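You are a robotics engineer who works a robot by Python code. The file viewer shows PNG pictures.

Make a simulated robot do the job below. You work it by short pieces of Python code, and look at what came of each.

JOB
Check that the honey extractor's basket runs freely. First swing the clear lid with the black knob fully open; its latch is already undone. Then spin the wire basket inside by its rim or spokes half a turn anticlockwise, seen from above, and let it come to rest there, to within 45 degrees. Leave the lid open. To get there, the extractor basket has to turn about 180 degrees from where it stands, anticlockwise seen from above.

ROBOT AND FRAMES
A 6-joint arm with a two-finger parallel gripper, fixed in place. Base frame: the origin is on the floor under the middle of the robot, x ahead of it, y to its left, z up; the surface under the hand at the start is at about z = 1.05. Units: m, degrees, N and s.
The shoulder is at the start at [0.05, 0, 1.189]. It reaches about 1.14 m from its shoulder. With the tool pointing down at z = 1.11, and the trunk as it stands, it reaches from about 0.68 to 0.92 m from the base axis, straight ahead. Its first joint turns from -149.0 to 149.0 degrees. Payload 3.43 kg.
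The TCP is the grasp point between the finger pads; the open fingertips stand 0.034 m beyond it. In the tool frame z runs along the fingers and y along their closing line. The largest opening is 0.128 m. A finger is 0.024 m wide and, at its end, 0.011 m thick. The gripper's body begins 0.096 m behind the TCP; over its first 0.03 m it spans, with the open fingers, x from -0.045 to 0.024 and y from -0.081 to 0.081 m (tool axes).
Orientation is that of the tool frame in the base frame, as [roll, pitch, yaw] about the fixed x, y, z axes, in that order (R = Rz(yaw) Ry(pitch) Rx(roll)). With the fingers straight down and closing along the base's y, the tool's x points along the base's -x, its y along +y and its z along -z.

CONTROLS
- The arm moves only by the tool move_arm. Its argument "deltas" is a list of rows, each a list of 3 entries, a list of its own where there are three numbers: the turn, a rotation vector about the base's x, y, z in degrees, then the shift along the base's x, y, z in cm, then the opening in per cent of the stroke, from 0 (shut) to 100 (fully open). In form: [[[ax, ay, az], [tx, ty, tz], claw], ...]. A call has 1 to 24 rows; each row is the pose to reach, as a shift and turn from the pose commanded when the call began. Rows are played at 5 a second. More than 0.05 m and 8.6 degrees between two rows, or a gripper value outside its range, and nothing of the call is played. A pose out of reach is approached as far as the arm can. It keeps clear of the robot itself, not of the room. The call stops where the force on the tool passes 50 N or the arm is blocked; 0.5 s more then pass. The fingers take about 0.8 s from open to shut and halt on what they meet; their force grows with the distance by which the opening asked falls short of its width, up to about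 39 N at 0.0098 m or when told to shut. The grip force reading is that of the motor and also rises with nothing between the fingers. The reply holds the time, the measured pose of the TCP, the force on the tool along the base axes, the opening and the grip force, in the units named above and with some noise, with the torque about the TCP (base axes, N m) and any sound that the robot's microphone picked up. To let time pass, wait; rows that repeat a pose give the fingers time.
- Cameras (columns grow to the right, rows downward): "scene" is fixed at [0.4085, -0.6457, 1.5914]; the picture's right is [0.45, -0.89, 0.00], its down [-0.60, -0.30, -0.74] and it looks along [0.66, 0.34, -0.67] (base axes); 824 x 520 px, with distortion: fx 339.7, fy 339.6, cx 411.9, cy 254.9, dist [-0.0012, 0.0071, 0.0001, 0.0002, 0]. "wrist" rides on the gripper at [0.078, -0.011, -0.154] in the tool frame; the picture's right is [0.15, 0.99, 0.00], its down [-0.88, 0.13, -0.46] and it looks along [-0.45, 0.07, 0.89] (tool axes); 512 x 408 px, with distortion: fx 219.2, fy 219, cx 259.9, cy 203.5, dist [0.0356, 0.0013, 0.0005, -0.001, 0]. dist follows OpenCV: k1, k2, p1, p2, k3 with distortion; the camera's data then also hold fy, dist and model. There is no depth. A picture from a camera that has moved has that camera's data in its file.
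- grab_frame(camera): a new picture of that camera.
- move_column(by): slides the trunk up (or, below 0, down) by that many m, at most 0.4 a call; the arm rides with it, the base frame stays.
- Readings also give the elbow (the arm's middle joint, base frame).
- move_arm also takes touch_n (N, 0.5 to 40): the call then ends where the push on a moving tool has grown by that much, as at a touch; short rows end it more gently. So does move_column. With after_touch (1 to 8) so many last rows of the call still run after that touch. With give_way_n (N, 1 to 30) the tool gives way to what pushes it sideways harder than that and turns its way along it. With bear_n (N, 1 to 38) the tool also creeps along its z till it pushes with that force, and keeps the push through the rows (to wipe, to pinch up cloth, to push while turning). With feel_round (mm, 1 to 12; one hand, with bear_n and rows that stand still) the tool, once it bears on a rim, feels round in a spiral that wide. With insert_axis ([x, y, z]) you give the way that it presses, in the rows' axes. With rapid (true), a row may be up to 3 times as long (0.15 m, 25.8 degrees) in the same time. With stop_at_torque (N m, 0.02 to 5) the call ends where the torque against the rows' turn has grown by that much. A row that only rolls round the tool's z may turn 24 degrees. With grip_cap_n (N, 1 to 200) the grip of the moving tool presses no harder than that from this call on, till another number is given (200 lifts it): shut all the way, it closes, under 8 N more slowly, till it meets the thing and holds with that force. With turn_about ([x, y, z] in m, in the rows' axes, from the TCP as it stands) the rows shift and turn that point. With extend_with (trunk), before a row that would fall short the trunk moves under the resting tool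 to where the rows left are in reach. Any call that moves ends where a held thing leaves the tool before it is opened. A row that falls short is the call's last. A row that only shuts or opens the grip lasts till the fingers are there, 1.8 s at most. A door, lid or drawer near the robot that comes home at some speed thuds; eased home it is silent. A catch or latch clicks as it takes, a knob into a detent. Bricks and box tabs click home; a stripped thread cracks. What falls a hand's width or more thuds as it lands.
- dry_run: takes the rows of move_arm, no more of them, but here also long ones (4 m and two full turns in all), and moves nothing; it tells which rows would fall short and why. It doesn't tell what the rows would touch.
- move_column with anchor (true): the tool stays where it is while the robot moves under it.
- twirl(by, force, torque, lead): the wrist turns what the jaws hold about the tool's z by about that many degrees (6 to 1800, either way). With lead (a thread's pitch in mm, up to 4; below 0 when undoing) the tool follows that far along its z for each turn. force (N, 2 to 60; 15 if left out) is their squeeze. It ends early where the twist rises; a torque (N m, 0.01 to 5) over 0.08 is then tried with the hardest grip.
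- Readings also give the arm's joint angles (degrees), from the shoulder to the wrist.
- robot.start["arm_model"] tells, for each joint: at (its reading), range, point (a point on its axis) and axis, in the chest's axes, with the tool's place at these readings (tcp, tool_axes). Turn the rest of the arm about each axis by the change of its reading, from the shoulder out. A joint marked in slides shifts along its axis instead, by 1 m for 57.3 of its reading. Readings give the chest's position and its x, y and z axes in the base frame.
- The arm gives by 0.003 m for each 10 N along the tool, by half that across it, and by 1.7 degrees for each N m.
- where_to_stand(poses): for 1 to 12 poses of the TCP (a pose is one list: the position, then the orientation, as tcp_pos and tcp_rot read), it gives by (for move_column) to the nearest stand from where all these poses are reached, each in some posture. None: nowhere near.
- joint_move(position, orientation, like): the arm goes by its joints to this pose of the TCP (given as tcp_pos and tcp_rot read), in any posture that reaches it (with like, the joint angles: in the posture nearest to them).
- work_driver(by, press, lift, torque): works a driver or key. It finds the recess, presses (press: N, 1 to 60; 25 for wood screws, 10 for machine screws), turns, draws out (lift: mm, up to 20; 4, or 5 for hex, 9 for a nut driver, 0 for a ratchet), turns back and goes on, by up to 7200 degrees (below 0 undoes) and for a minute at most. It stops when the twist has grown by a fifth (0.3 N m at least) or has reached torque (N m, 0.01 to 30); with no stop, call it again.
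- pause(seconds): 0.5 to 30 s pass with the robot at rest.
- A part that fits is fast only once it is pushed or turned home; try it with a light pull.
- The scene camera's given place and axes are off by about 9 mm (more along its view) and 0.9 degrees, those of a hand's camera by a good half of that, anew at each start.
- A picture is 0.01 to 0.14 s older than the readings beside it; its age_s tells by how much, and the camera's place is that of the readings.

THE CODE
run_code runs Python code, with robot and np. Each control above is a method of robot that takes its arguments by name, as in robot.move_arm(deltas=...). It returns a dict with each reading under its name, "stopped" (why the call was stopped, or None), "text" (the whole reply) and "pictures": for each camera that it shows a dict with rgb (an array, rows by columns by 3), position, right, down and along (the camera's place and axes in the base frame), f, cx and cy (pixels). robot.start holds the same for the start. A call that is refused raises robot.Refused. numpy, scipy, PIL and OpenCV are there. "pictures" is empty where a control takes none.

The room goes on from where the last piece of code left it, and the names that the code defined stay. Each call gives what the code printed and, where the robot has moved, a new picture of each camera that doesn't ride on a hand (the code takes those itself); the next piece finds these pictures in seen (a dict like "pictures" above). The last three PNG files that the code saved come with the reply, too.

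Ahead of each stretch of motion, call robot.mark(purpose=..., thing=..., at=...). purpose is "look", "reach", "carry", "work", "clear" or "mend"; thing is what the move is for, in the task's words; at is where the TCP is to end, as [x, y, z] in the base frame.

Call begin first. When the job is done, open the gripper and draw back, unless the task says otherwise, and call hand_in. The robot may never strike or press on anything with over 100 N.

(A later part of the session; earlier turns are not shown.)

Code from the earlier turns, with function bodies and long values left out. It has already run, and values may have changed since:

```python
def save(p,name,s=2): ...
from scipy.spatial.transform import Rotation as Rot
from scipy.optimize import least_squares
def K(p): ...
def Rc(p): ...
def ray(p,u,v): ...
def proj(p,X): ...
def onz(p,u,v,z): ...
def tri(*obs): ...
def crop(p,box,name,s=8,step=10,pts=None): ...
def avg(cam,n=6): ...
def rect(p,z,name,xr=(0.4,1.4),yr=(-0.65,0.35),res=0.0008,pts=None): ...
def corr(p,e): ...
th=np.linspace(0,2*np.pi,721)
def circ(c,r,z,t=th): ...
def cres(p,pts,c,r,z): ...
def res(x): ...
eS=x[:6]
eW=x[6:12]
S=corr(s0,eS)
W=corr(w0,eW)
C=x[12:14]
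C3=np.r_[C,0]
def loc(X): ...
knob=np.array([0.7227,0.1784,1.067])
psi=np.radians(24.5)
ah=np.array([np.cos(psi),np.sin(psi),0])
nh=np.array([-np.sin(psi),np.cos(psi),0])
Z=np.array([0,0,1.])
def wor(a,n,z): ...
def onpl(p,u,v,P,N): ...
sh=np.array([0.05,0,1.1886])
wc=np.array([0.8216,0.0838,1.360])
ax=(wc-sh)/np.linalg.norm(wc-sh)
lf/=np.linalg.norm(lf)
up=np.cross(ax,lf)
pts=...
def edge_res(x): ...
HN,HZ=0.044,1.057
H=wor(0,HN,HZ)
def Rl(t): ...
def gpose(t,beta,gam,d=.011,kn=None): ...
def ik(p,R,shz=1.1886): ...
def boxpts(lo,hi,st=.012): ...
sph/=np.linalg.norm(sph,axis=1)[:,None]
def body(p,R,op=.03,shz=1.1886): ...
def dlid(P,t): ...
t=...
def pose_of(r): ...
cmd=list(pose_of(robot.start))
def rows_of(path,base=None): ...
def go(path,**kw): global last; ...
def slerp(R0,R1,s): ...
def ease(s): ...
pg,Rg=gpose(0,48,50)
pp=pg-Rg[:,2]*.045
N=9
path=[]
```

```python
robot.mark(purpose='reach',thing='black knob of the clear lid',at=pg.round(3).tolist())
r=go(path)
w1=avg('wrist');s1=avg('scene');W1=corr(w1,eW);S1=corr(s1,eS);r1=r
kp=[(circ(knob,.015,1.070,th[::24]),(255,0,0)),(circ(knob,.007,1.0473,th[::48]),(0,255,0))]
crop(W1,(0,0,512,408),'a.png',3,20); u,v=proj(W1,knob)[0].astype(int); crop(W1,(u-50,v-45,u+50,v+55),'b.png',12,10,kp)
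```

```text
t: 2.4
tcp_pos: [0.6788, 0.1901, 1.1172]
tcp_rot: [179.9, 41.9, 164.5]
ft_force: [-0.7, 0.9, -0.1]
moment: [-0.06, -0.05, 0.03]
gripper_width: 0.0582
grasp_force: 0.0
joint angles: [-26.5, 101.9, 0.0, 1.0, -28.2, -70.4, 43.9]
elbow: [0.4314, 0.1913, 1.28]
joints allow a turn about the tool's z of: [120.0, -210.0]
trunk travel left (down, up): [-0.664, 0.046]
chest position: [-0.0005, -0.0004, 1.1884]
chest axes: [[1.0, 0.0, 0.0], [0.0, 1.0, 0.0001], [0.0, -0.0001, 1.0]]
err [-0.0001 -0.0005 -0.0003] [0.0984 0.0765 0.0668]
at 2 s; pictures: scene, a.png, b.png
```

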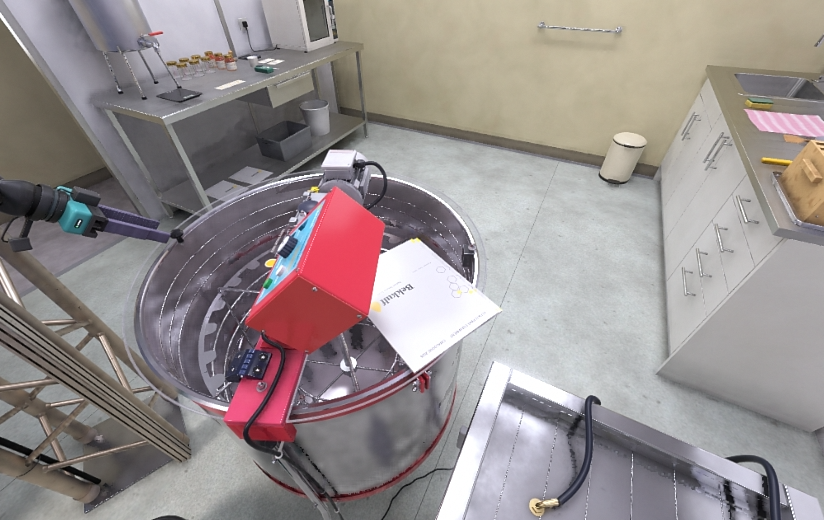

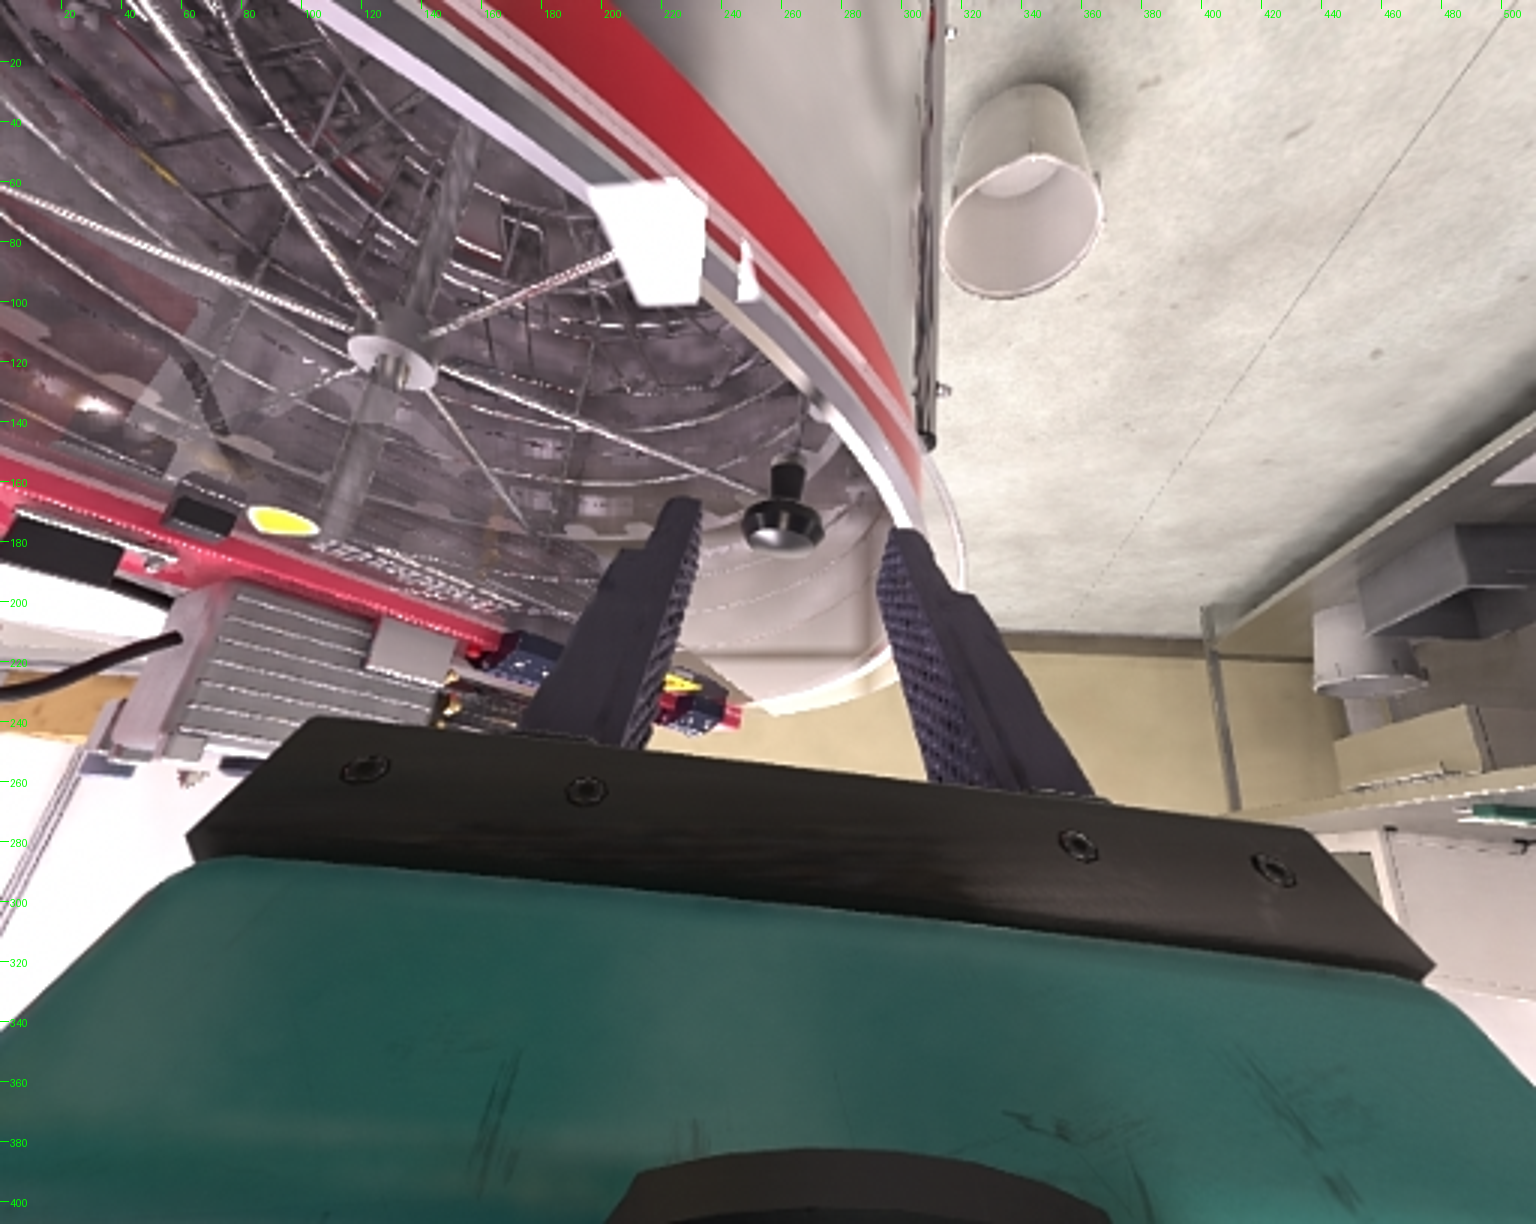

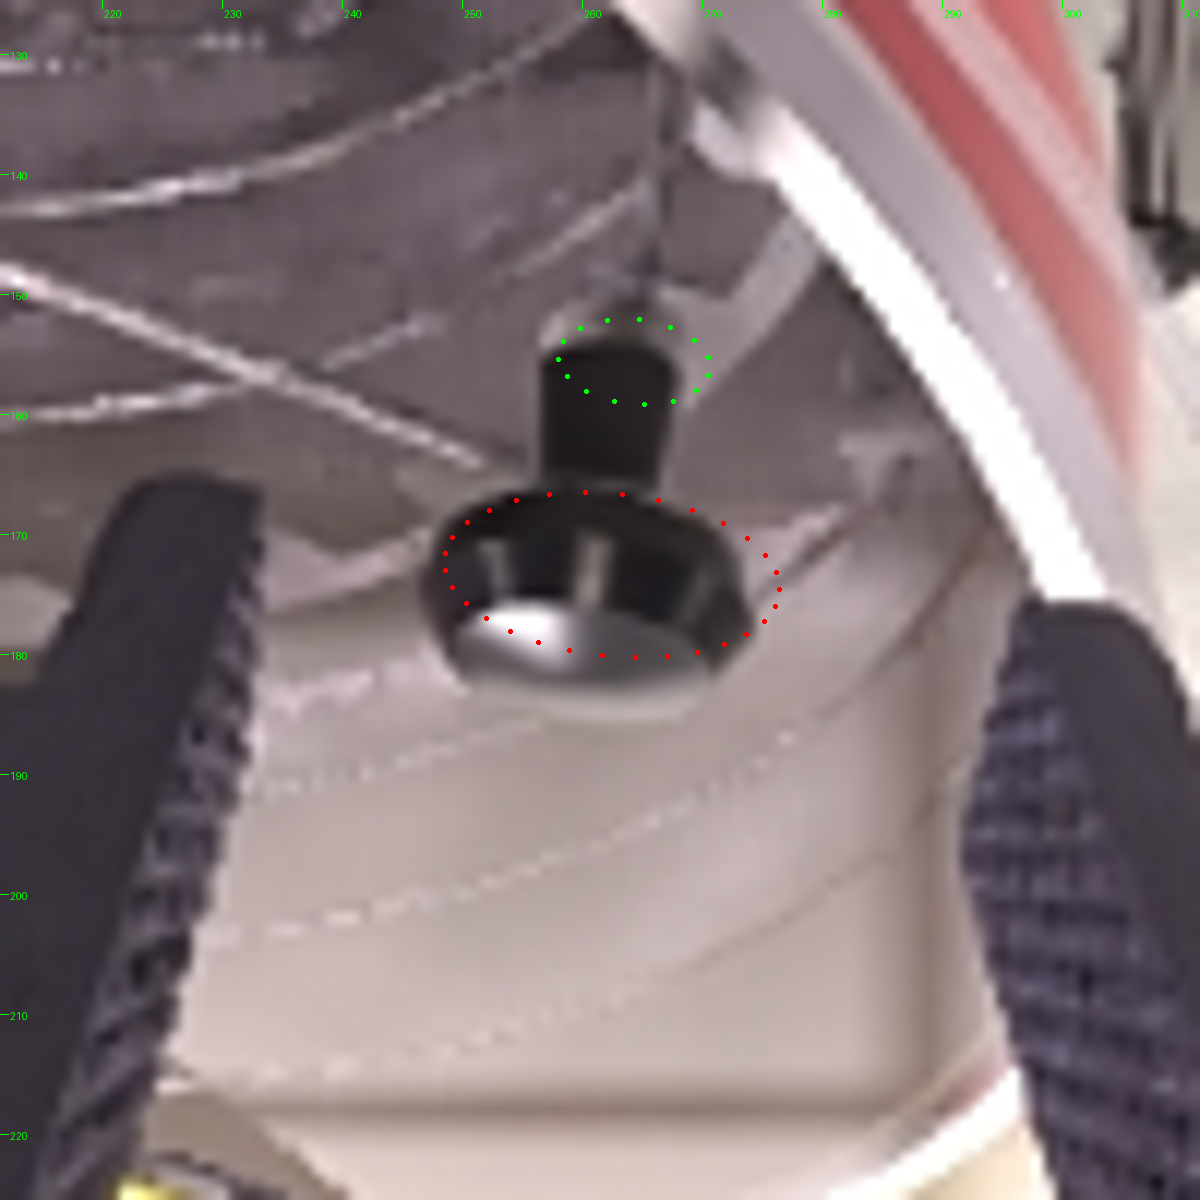

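```python
print('top',tri((W,402.5,77.8),(W1,259.8,180.5)),tri((W,402.5,77.8),(W1,259.8,180.5),(S,175.5,232)))
print('wide',tri((W,399,77.5),(W1,260.7,175.3)),tri((W,399,77.5),(W1,260.7,175.3),(S,175.8,233.8)))
print('base',tri((W,381,79.5),(W1,262.3,157)),tri((W,381,79.5),(W1,262.3,157),(S,180,240.3)))
print('hub',tri((W,127,132.5),(W1,130.5,120)))
print('sticker',tri((W,83,83),(W1,95,173)))
print('lug',loc(tri((W,47,204),(W1,121.5,221.5))[0]),loc(tri((W,77,188),(W1,126,204))[0]))
hp=np.array([wor(a,HN,HZ) for a in np.arange(-.4,.41,.02)])
crop(W1,(0,130,270,280),'a.png',6,10,[(hp,(0,255,0)),(circ(C,.4015,1.046,th[::6]),(0,0,255))])
crop(S1,(0,150,220,290),'b.png',6,10,[(body(*pose_of(r1),.058)['cam'][::2],(0,255,0))])
```

```text
top (array([0.7234, 0.1761, 1.0776]), [0.0001, 0.0001]) (array([0.7233, 0.1759, 1.0763]), [0.0007, 0.0013, 0.0017])
wide (array([0.7229, 0.1765, 1.0716]), [0.0001, 0.0001]) (array([0.7224, 0.1766, 1.0708]), [0.0005, 0.0011, 0.0014])
base (array([0.724 , 0.1752, 1.0475]), [0.0008, 0.0008]) (array([0.7228, 0.1756, 1.0483]), [0.0016, 0.0007, 0.0014])
hub (array([ 0.8487, -0.1494,  0.8719]), [0.0012, 0.0012])
sticker (array([ 0.7664, -0.0838,  1.0475]), [0.0015, 0.0015])
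lug [0.035  0.0358 1.0932] [0.0336 0.0364 1.059 ]
at 2 s; pictures: a.png, b.png
```

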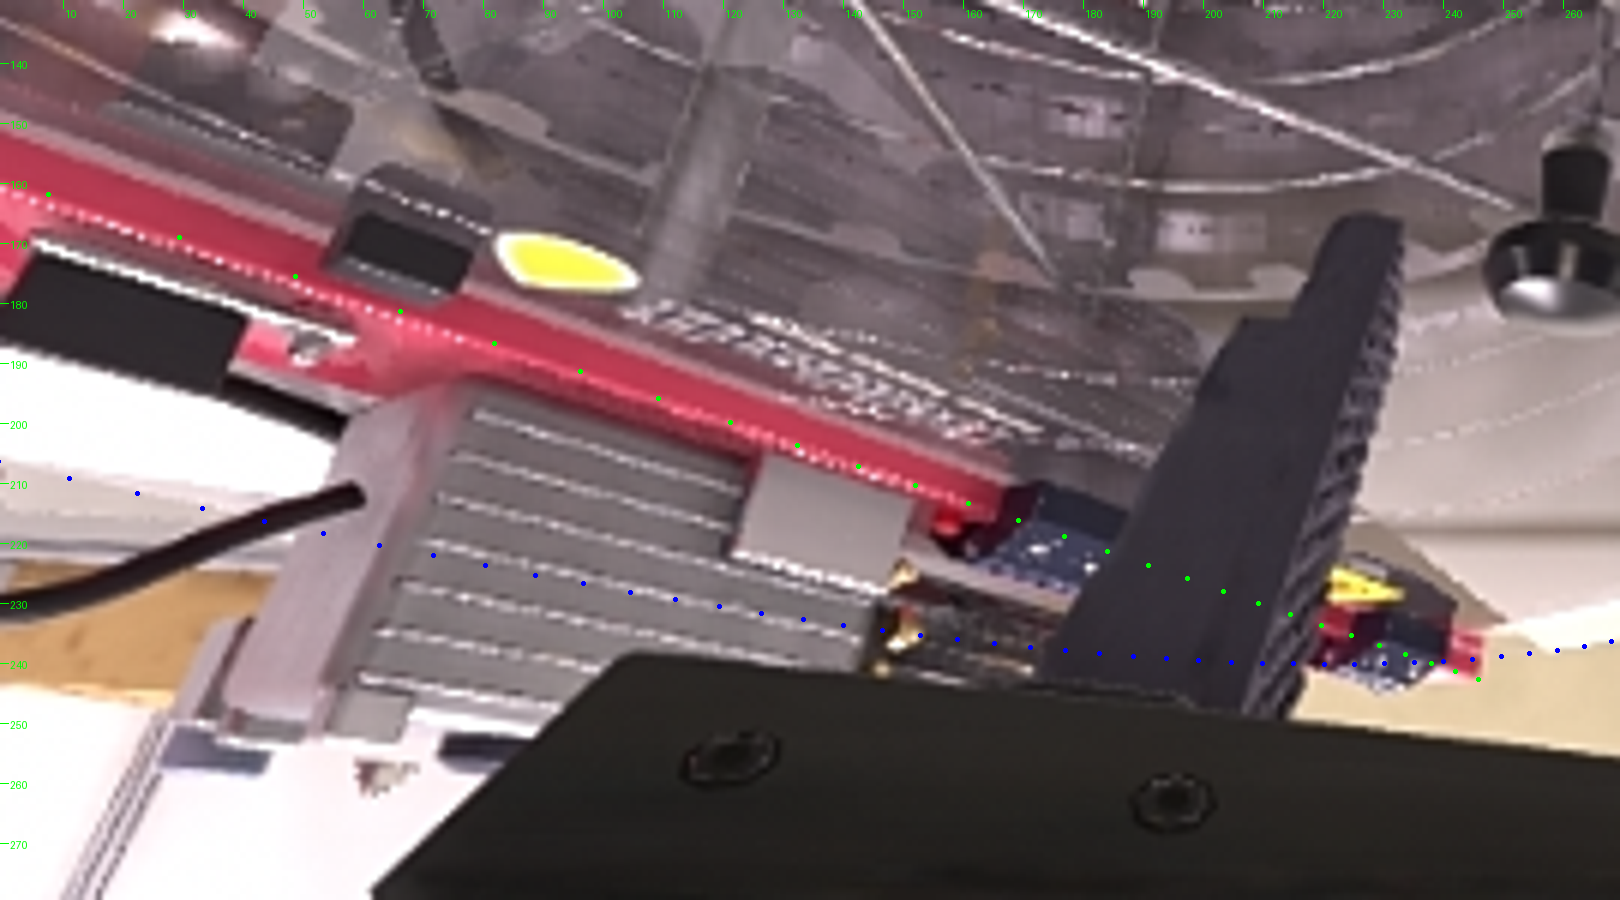

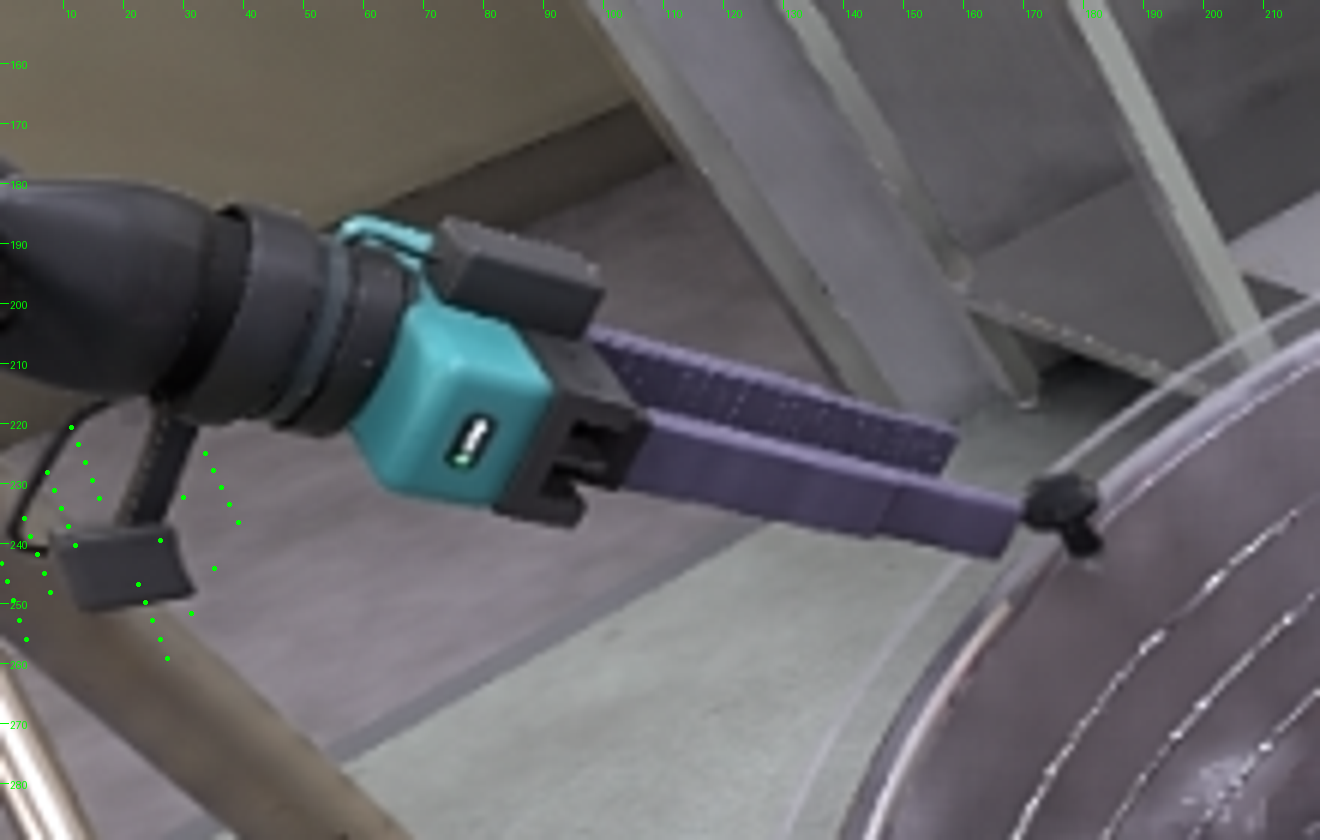

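```python
def linefit(obs,x0=(24.5,.044,1.06)):
    def f(x):
        a=np.array([np.cos(np.radians(x[0])),np.sin(np.radians(x[0])),0]);n=np.cross(Z,a);P=C3+x[1]*n+x[2]*Z;r=[]
        for p,u,v in obs:
            o,d=ray(p,u,v);m=np.cross(d,a);r.append((P-o)@m/np.linalg.norm(m))
        return r
    q=least_squares(f,x0,x_scale='jac');return q.x,q.fun
print('beam edge',linefit([(S,223,419.5),(S,260.5,335),(W1,0,160.5),(W1,50,177),(W1,120,200.3),(W1,158,212.5),(W,0,75),(W,103,217)]))
print('hinge',linefit([(S,241.3,375.7),(S,252,350),(W1,165,223.5),(W1,176,226.5),(W1,229,242.5)]))
print('lid edge',linefit([(W,0,50),(W,116,208),(W1,0,148.5),(W1,165,207.5)]))
crop(W1,(150,200,250,255),'a.png',14,10)
```

```text
beam edge (array([24.3064,  0.0411,  1.0571]), array([-0.0001, -0.0003, -0.0006, -0.0006, -0.0004,  0.0009,  0.0018,
       -0.0011]))
hinge (array([26.5009,  0.0449,  1.0758]), array([ 0.0002, -0.0002, -0.0004,  0.0002,  0.0002]))
lid edge (array([25.3627,  0.0468,  1.0433]), array([ 0.0001, -0.0001, -0.0002,  0.0002]))
at 2 s; pictures: a.png
```

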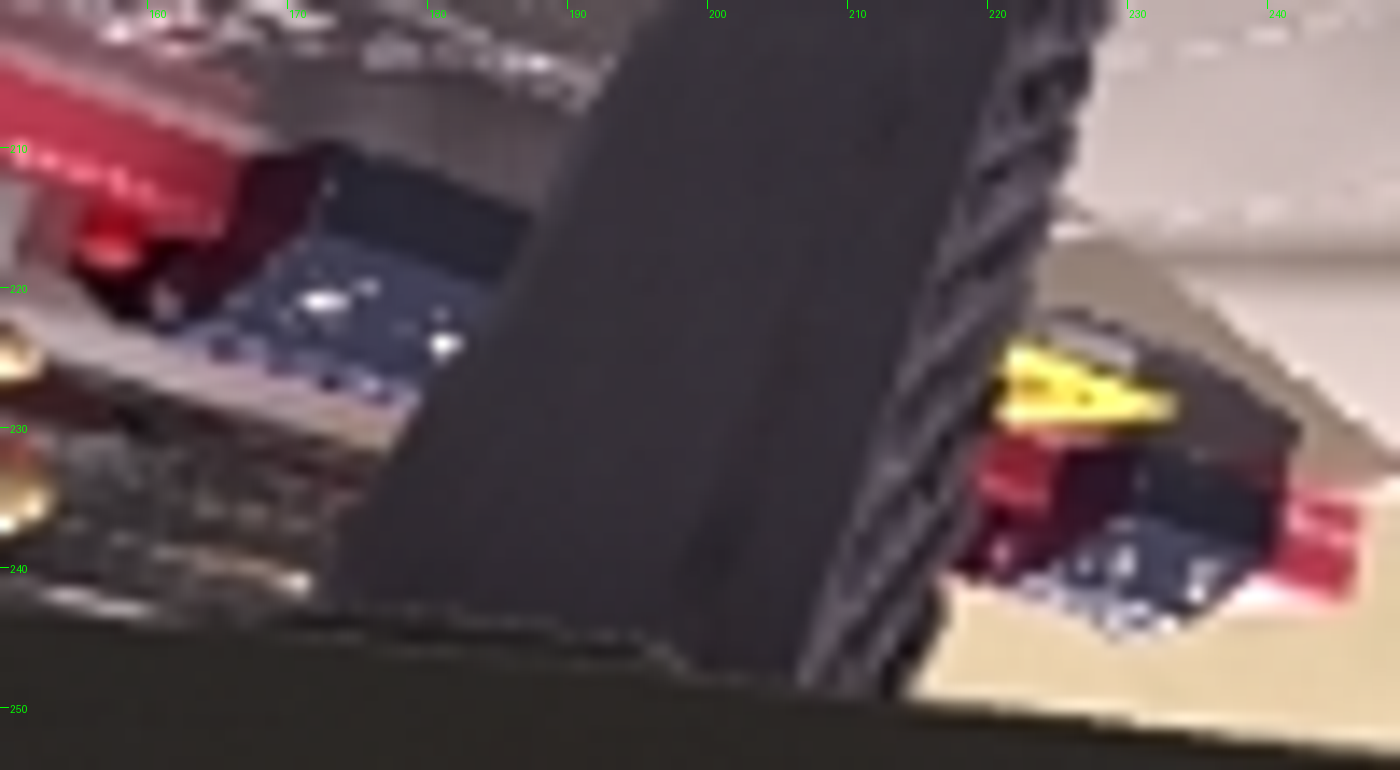

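```python
print('hinge',linefit([(S,241.3,375.7),(W1,161.3,220.7),(W1,221,238.7)]))
for n in (.036,.04,.044):
    print(n,[loc(onpl(p,u,v,wor(0,n,0),nh)) for p,u,v in [(S,241.3,375.7),(W1,161.3,220.7),(W1,221,238.7)]])
```

```text
hinge (array([27.415 ,  0.0512,  1.0747]), array([0., 0., 0.]))
0.036 [array([-0.3406,  0.036 ,  1.071 ]), array([0.1097, 0.036 , 1.0695]), array([0.2957, 0.036 , 1.0672])]
0.04 [array([-0.3371,  0.04  ,  1.064 ]), array([0.1074, 0.04  , 1.0706]), array([0.2917, 0.04  , 1.0682])]
0.044 [array([-0.3336,  0.044 ,  1.0571]), array([0.1051, 0.044 , 1.0716]), array([0.2877, 0.044 , 1.0693])]
at 2 s; pictures: none, as the robot has not moved
```

```python
HN,HZ=0.039,1.068;H=wor(0,HN,HZ);knob=np.array([0.7229,0.1763,1.071])
pg,Rg=gpose(0,48,50,d=.014)
path=[(cmd[0]+(pg-cmd[0])*s,Rg,c) for s,c in [(.3,44),(.65,42),(.9,40),(1,38)]]
r=go(path)
r=go([(pg,Rg,0)],grip_cap_n=25)
w2=avg('wrist',3);W2=corr(w2,eW);crop(W2,(190,110,340,260),'a.png',7,10)
```

```text
t: 3.7
tcp_pos: [0.7105, 0.1808, 1.0853]
tcp_rot: [179.9, 41.9, 164.5]
ft_force: [-0.2, 0.7, 0.3]
moment: [0.03, -0.01, -0.03]
gripper_width: 0.0488
grasp_force: 0.1
joint angles: [-24.0, 98.3, 0.0, 2.0, -27.5, -66.2, 43.4]
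elbow: [0.4621, 0.183, 1.254]
joints allow a turn about the tool's z of: [120.0, -210.0]
trunk travel left (down, up): [-0.664, 0.046]
chest position: [-0.0006, -0.0002, 1.1884]
chest axes: [[1.0, 0.0, 0.0001], [0.0, 1.0, -0.0001], [-0.0001, 0.0001, 1.0]]
err [ 0.0005  0.0009 -0.0006] [0.0984 0.0765 0.0668]
t: 5.0
tcp_pos: [0.7096, 0.1801, 1.0854]
tcp_rot: [179.8, 41.9, 164.5]
ft_force: [-0.7, -0.4, 0.0]
mean force: [0.12, -0.25, 0.11]
moment: [0.02, -0.03, 0.0]
gripper_width: 0.0305
grasp_force: 22.9
joint angles: [-24.0, 98.3, 0.0, 2.0, -27.6, -66.2, 43.4]
elbow: [0.4628, 0.1833, 1.2555]
joints allow a turn about the tool's z of: [120.0, -210.0]
trunk travel left (down, up): [-0.664, 0.046]
chest position: [-0.0006, -0.0003, 1.1884]
chest axes: [[1.0, 0.0, 0.0001], [0.0, 1.0, 0.0], [-0.0001, 0.0, 1.0]]
err [-0.0004  0.0002 -0.0005] [0.1701 0.0566 0.1337]
at 5 s; pictures: scene, a.png
```

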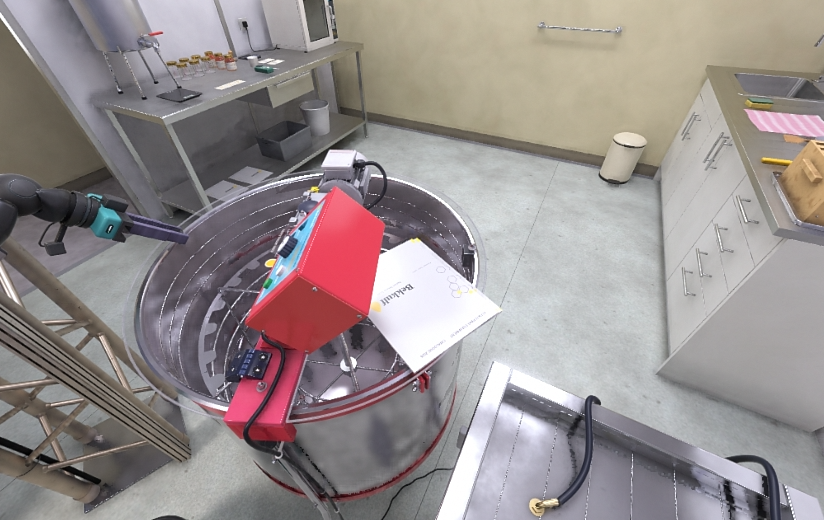

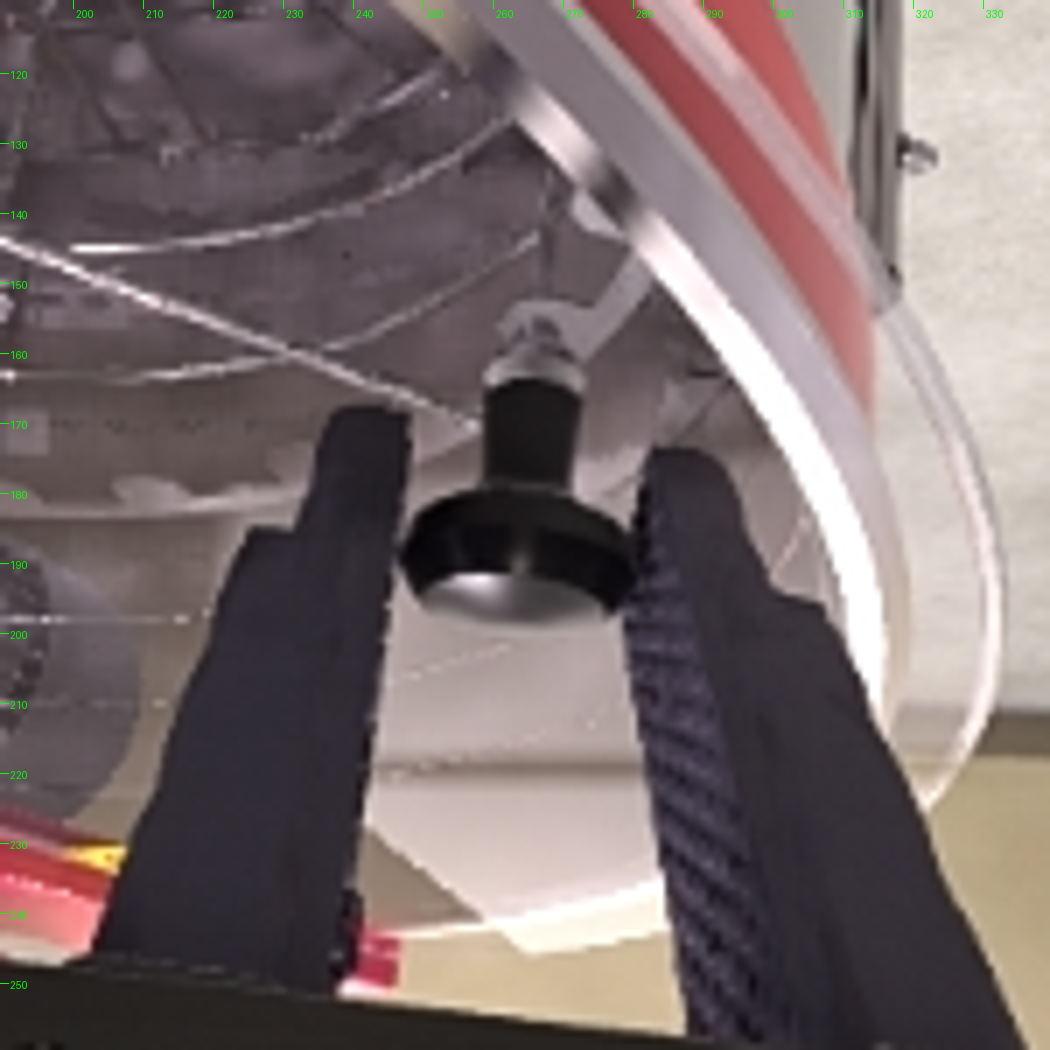

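```python
def lp(t): return gpose(t,48-32*t/110,50,d=.014)
def fl(r,t):
    F=np.array(r.get('mean force',r['ft_force']));R=Rl(t);print('F along hinge, radial, tangential',np.array([F@ah,F@(R@nh),F@(R@Z)]).round(1))
print([round(ik(*lp(t))['L'],3) for t in (90,100,110,115)])
robot.mark(purpose='work',thing='clear lid, swung open by its black knob',at=lp(103)[0].round(3).tolist())
ts=[1,3,6,10,14,18,22,26,30,34,38,42,45]
r=go([(*lp(t),0) for t in ts]);fl(r,45)
w3=avg('wrist',3);W3=corr(w3,eW);crop(W3,(190,110,340,260),'a.png',7,10)
```

```text
[np.float64(0.809), np.float64(0.846), np.float64(0.881), np.float64(0.898)]
t: 8.0
tcp_pos: [0.7491, 0.089, 1.3089]
tcp_rot: [144.4, 18.0, 142.5]
ft_force: [-4.4, 8.7, 1.5]
moment: [0.36, -0.03, 0.11]
gripper_width: 0.0305
grasp_force: 21.9
joint angles: [-1.2, 118.8, 0.0, 7.0, 17.4, -83.1, 36.5]
elbow: [0.5229, 0.0095, 1.4483]
joints allow a turn about the tool's z of: [130.0, -200.0]
trunk travel left (down, up): [-0.664, 0.046]
chest position: [-0.0008, 0.0019, 1.1881]
chest axes: [[1.0, 0.0, 0.0006], [0.0, 1.0, -0.001], [-0.0006, 0.001, 1.0]]
err [-0.0016  0.004   0.0015] [0.9463 0.0879 0.6699]
F along hinge, radial, tangential [-0.4  7.9 -5.8]
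at 8 s; pictures: scene, a.png
```

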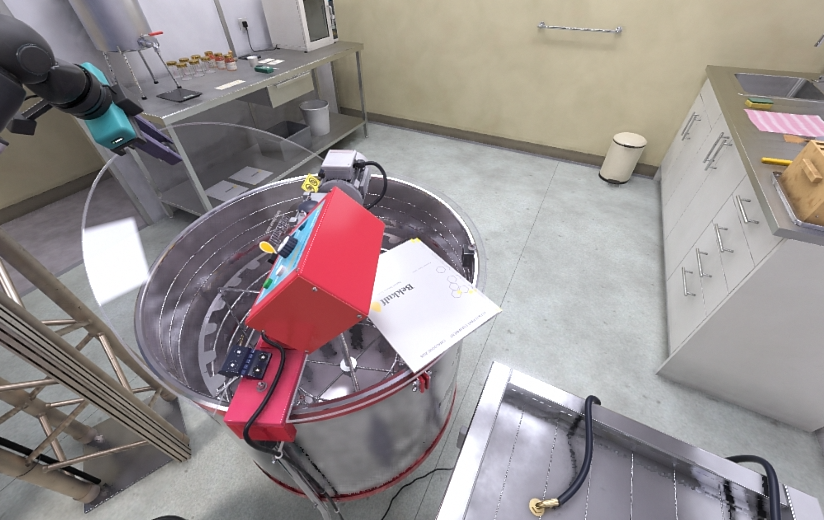

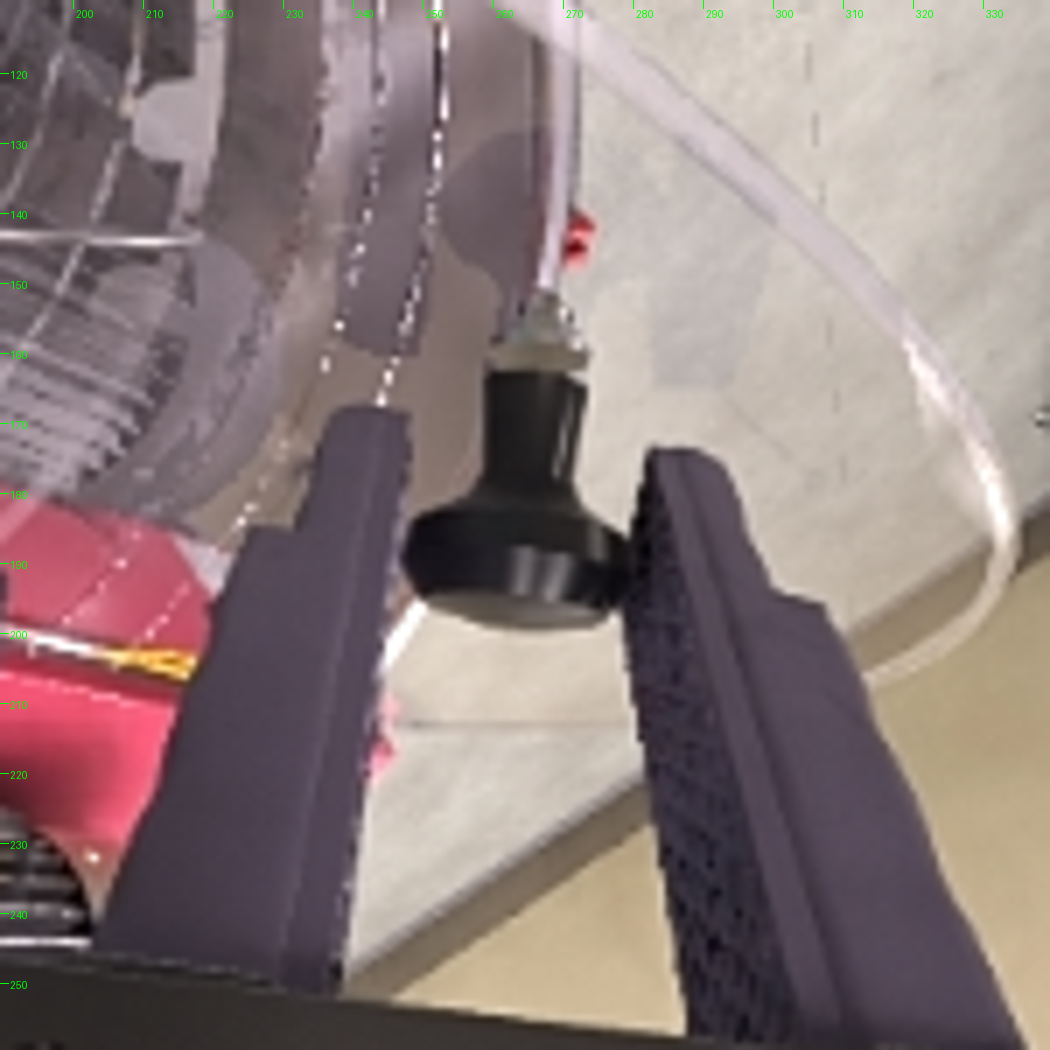

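```python
def kpos(r): p,R=pose_of(r); return p+R[:,2]*.02
k45=kpos(r);print(loc(k45),np.linalg.norm(loc(k45)[1:]-[HN,HZ]),np.linalg.norm(loc(knob)[1:]-[HN,HZ]))
HN,HZ=0.0372,1.0720;H=wor(0,HN,HZ)
print(np.linalg.norm(loc(k45)[1:]-[HN,HZ]),np.linalg.norm(loc(knob)[1:]-[HN,HZ]))
ts=[47,50,54,58,62,66,70,74,78,82,85,88]
r=go([(*lp(t),0) for t in ts]);fl(r,88);k88=kpos(r);print(np.linalg.norm(loc(k88)[1:]-[HN,HZ]))
w3=avg('wrist',3);W3=corr(w3,eW);crop(W3,(0,0,512,408),'a.png',3,20)
s3=avg('scene',3);S3=corr(s3,eS);crop(S3,(130,0,430,430),'b.png',3,20)
```

```text
[0.0216 0.2633 1.2934] 0.31802420897855194 0.3136090132598936
0.31648493513427733 0.31539624916558423
t: 10.9
tcp_pos: [0.8359, -0.1097, 1.4]
tcp_rot: [127.9, -12.8, 132.1]
ft_force: [-4.7, 0.6, -1.3]
moment: [0.19, 0.09, 0.01]
gripper_width: 0.0305
grasp_force: 22.3
joint angles: [21.7, 116.6, 0.0, 16.1, 50.2, -93.9, 46.8]
elbow: [0.6328, -0.2307, 1.5026]
joints allow a turn about the tool's z of: [120.0, -210.0]
trunk travel left (down, up): [-0.664, 0.046]
chest position: [-0.0005, 0.0001, 1.1882]
chest axes: [[1.0, 0.0, 0.0005], [0.0, 1.0, -0.0002], [-0.0005, 0.0002, 1.0]]
err [-0.0029  0.0025  0.0007] [ 0.7329 -0.0232  0.1051]
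F along hinge, radial, tangential [-4.  -1.2 -2.5]
0.3164069659484109
at 11 s; pictures: scene, a.png, b.png
```

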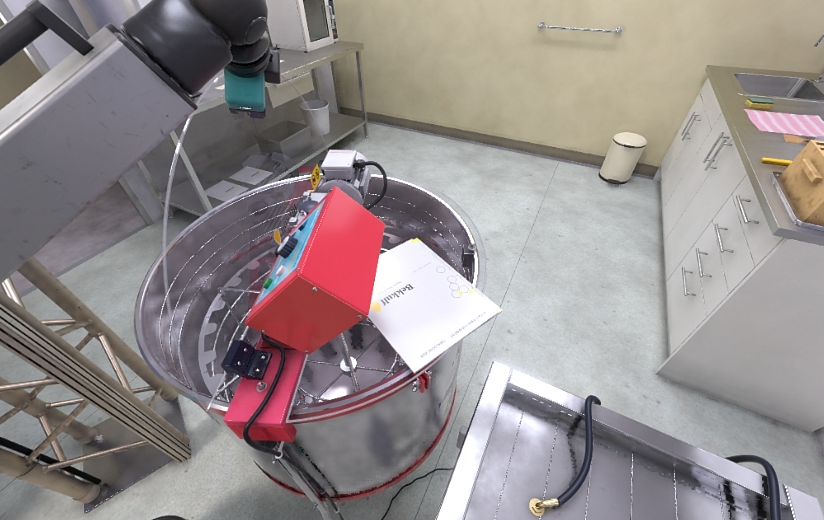

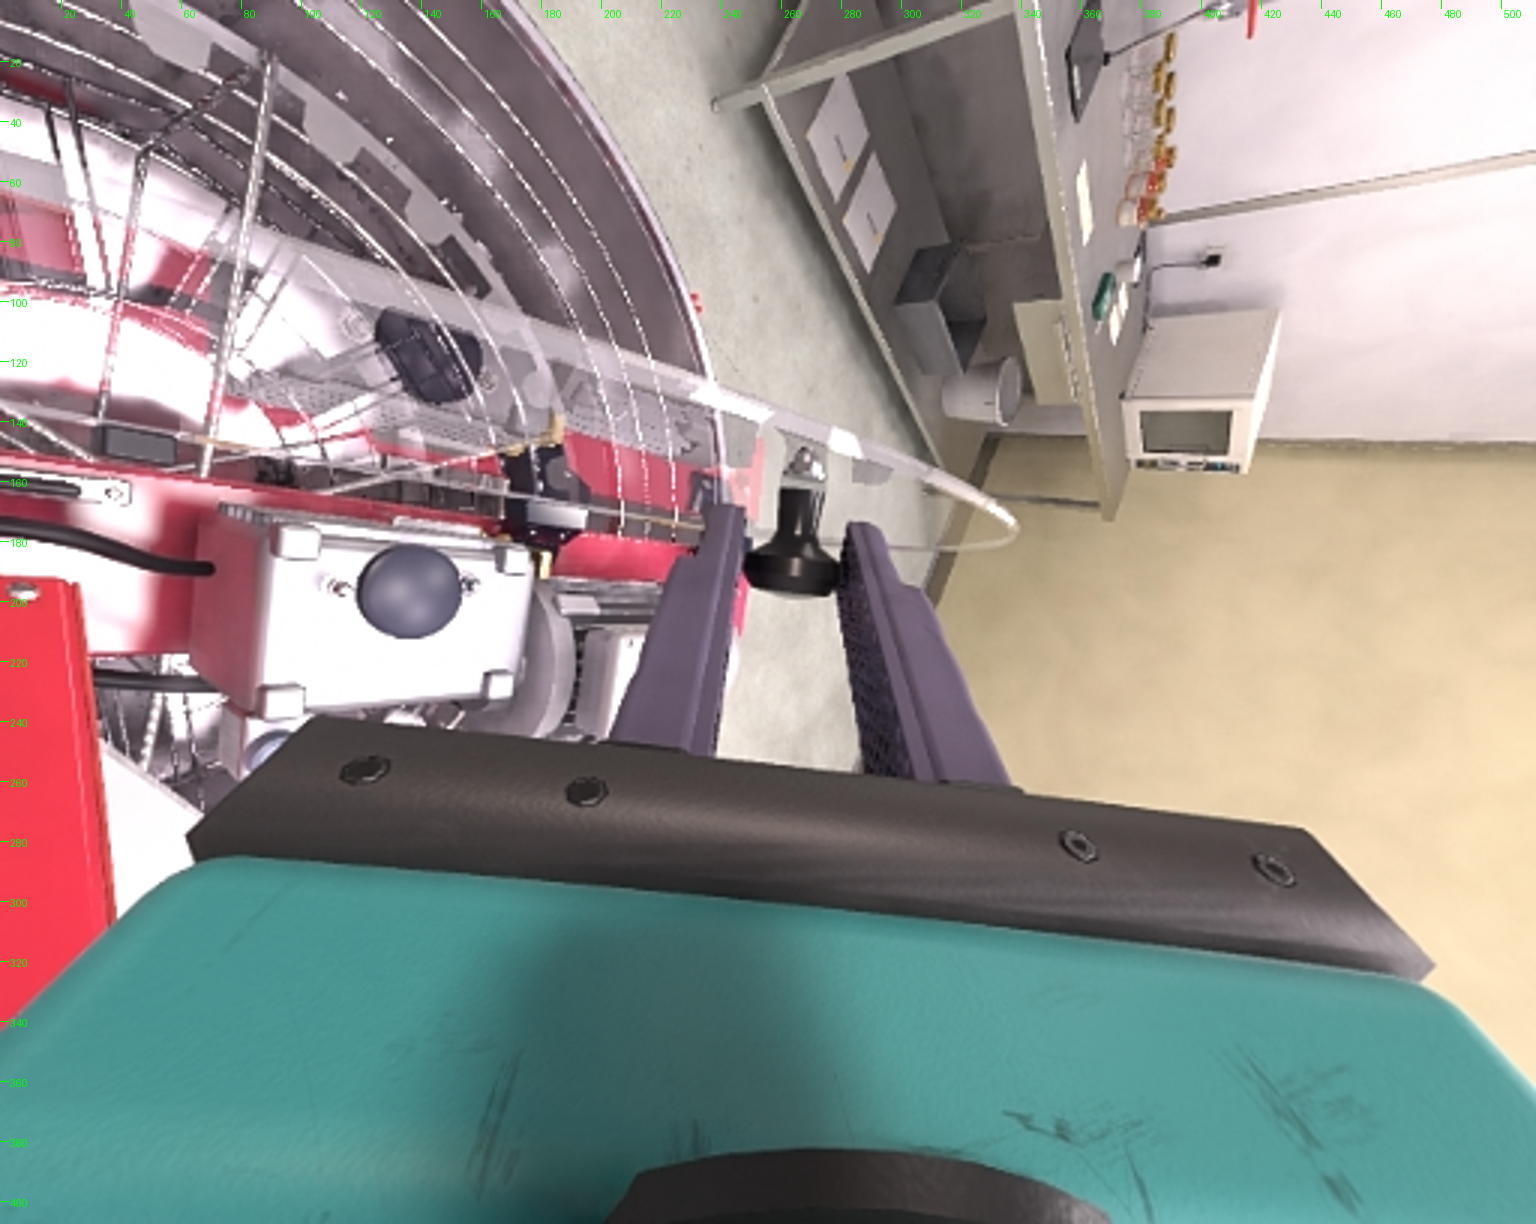

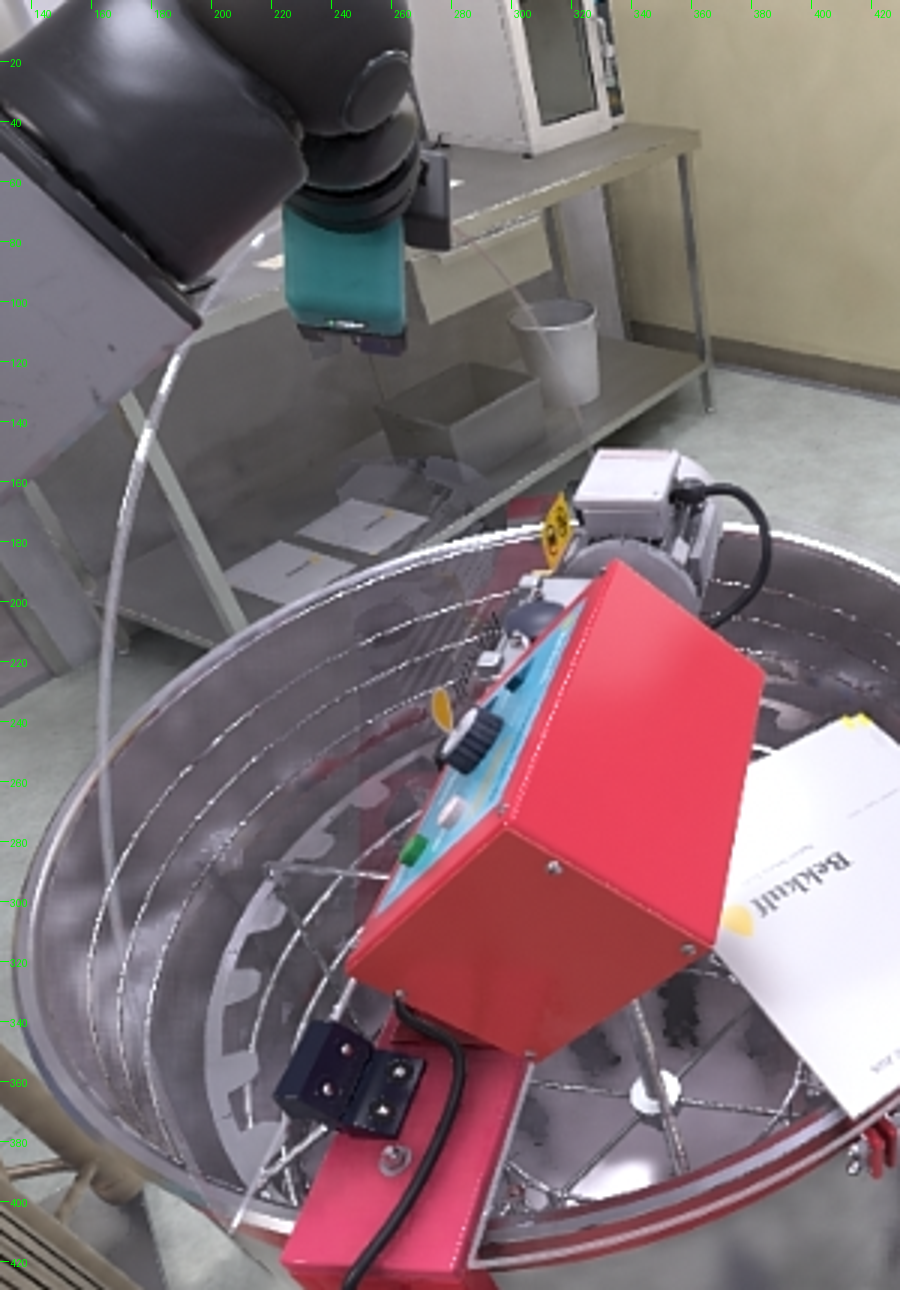

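```python
def lp2(t):
    p,R=gpose(t,22.4-(t-88)*.37,50,d=.014); return p-ah*.0018*min(1,(t-88)/4),R
ts=list(range(90,119,2))
path=[(*lp2(t),0) for t in ts]
for t in (100,110,118):
    p,R=lp2(t);print(t,round(ik(p,R)['L'],3),{n:round(float(dlid(P,t)),3) for n,P in body(p,R).items()})
print(robot.dry_run(deltas=rows_of(path))['text'])
r=go(path,touch_n=6)
def lang(r):
    q=loc(kpos(r))[1:]-[HN,HZ];q0=loc(knob)[1:]-[HN,HZ];return np.degrees(np.arctan2(q[1],q[0])-np.arctan2(q0[1],q0[0]))
print(lang(r));fl(r,lang(r))
w3=avg('wrist',3);W3=corr(w3,eW);crop(W3,(0,0,512,408),'a.png',3,20)
s3=avg('scene',3);S3=corr(s3,eS);crop(S3,(130,0,430,430),'b.png',3,20)
```

```text
100 0.844 {'arm': 0.04, 'hand': 0.035, 'cam': 0.057, 'fin': 0.008}
110 0.877 {'arm': 0.031, 'hand': 0.027, 'cam': 0.054, 'fin': 0.008}
118 0.902 {'arm': 0.025, 'hand': 0.021, 'cam': 0.052, 'fin': 0.009}
would fall short: row 15 (row 15: joint 3 at its end (1 is at the shoulder); short by 0.007 m and 1.0 degrees; no clear posture reaches the last pose from here; it does with the tool turned by [14.0, -20.0, -17.0] degrees about the base axes; with extend_with the robot looks for a place from which the rows are in reach)
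t: 14.6
tcp_pos: [0.8647, -0.1748, 1.3938]
tcp_rot: [125.5, -21.9, 129.4]
ft_force: [-0.4, 2.5, 2.8]
moment: [0.13, 0.24, -0.02]
gripper_width: 0.0305
grasp_force: 22.0
joint angles: [26.3, 113.6, 0.0, 18.6, 56.6, -95.1, 51.1]
elbow: [0.6617, -0.3045, 1.4881]
joints allow a turn about the tool's z of: [120.0, -220.0]
trunk travel left (down, up): [-0.664, 0.046]
chest position: [-0.0002, 0.0002, 1.1882]
chest axes: [[1.0, 0.0, 0.0003], [0.0, 1.0, -0.0003], [-0.0003, 0.0003, 1.0]]
stopped in row 7: the force on the tool changed by as much as was asked; the commanded pose now lies on the row's line, as far along as the tool got
err [-0.0386  0.0853  0.0336] [-10.8663  -7.1269   4.8255]
100.12472174384317
F along hinge, radial, tangential [ 0.7  2.3 -2.9]
at 15 s; pictures: scene, a.png, b.png
```

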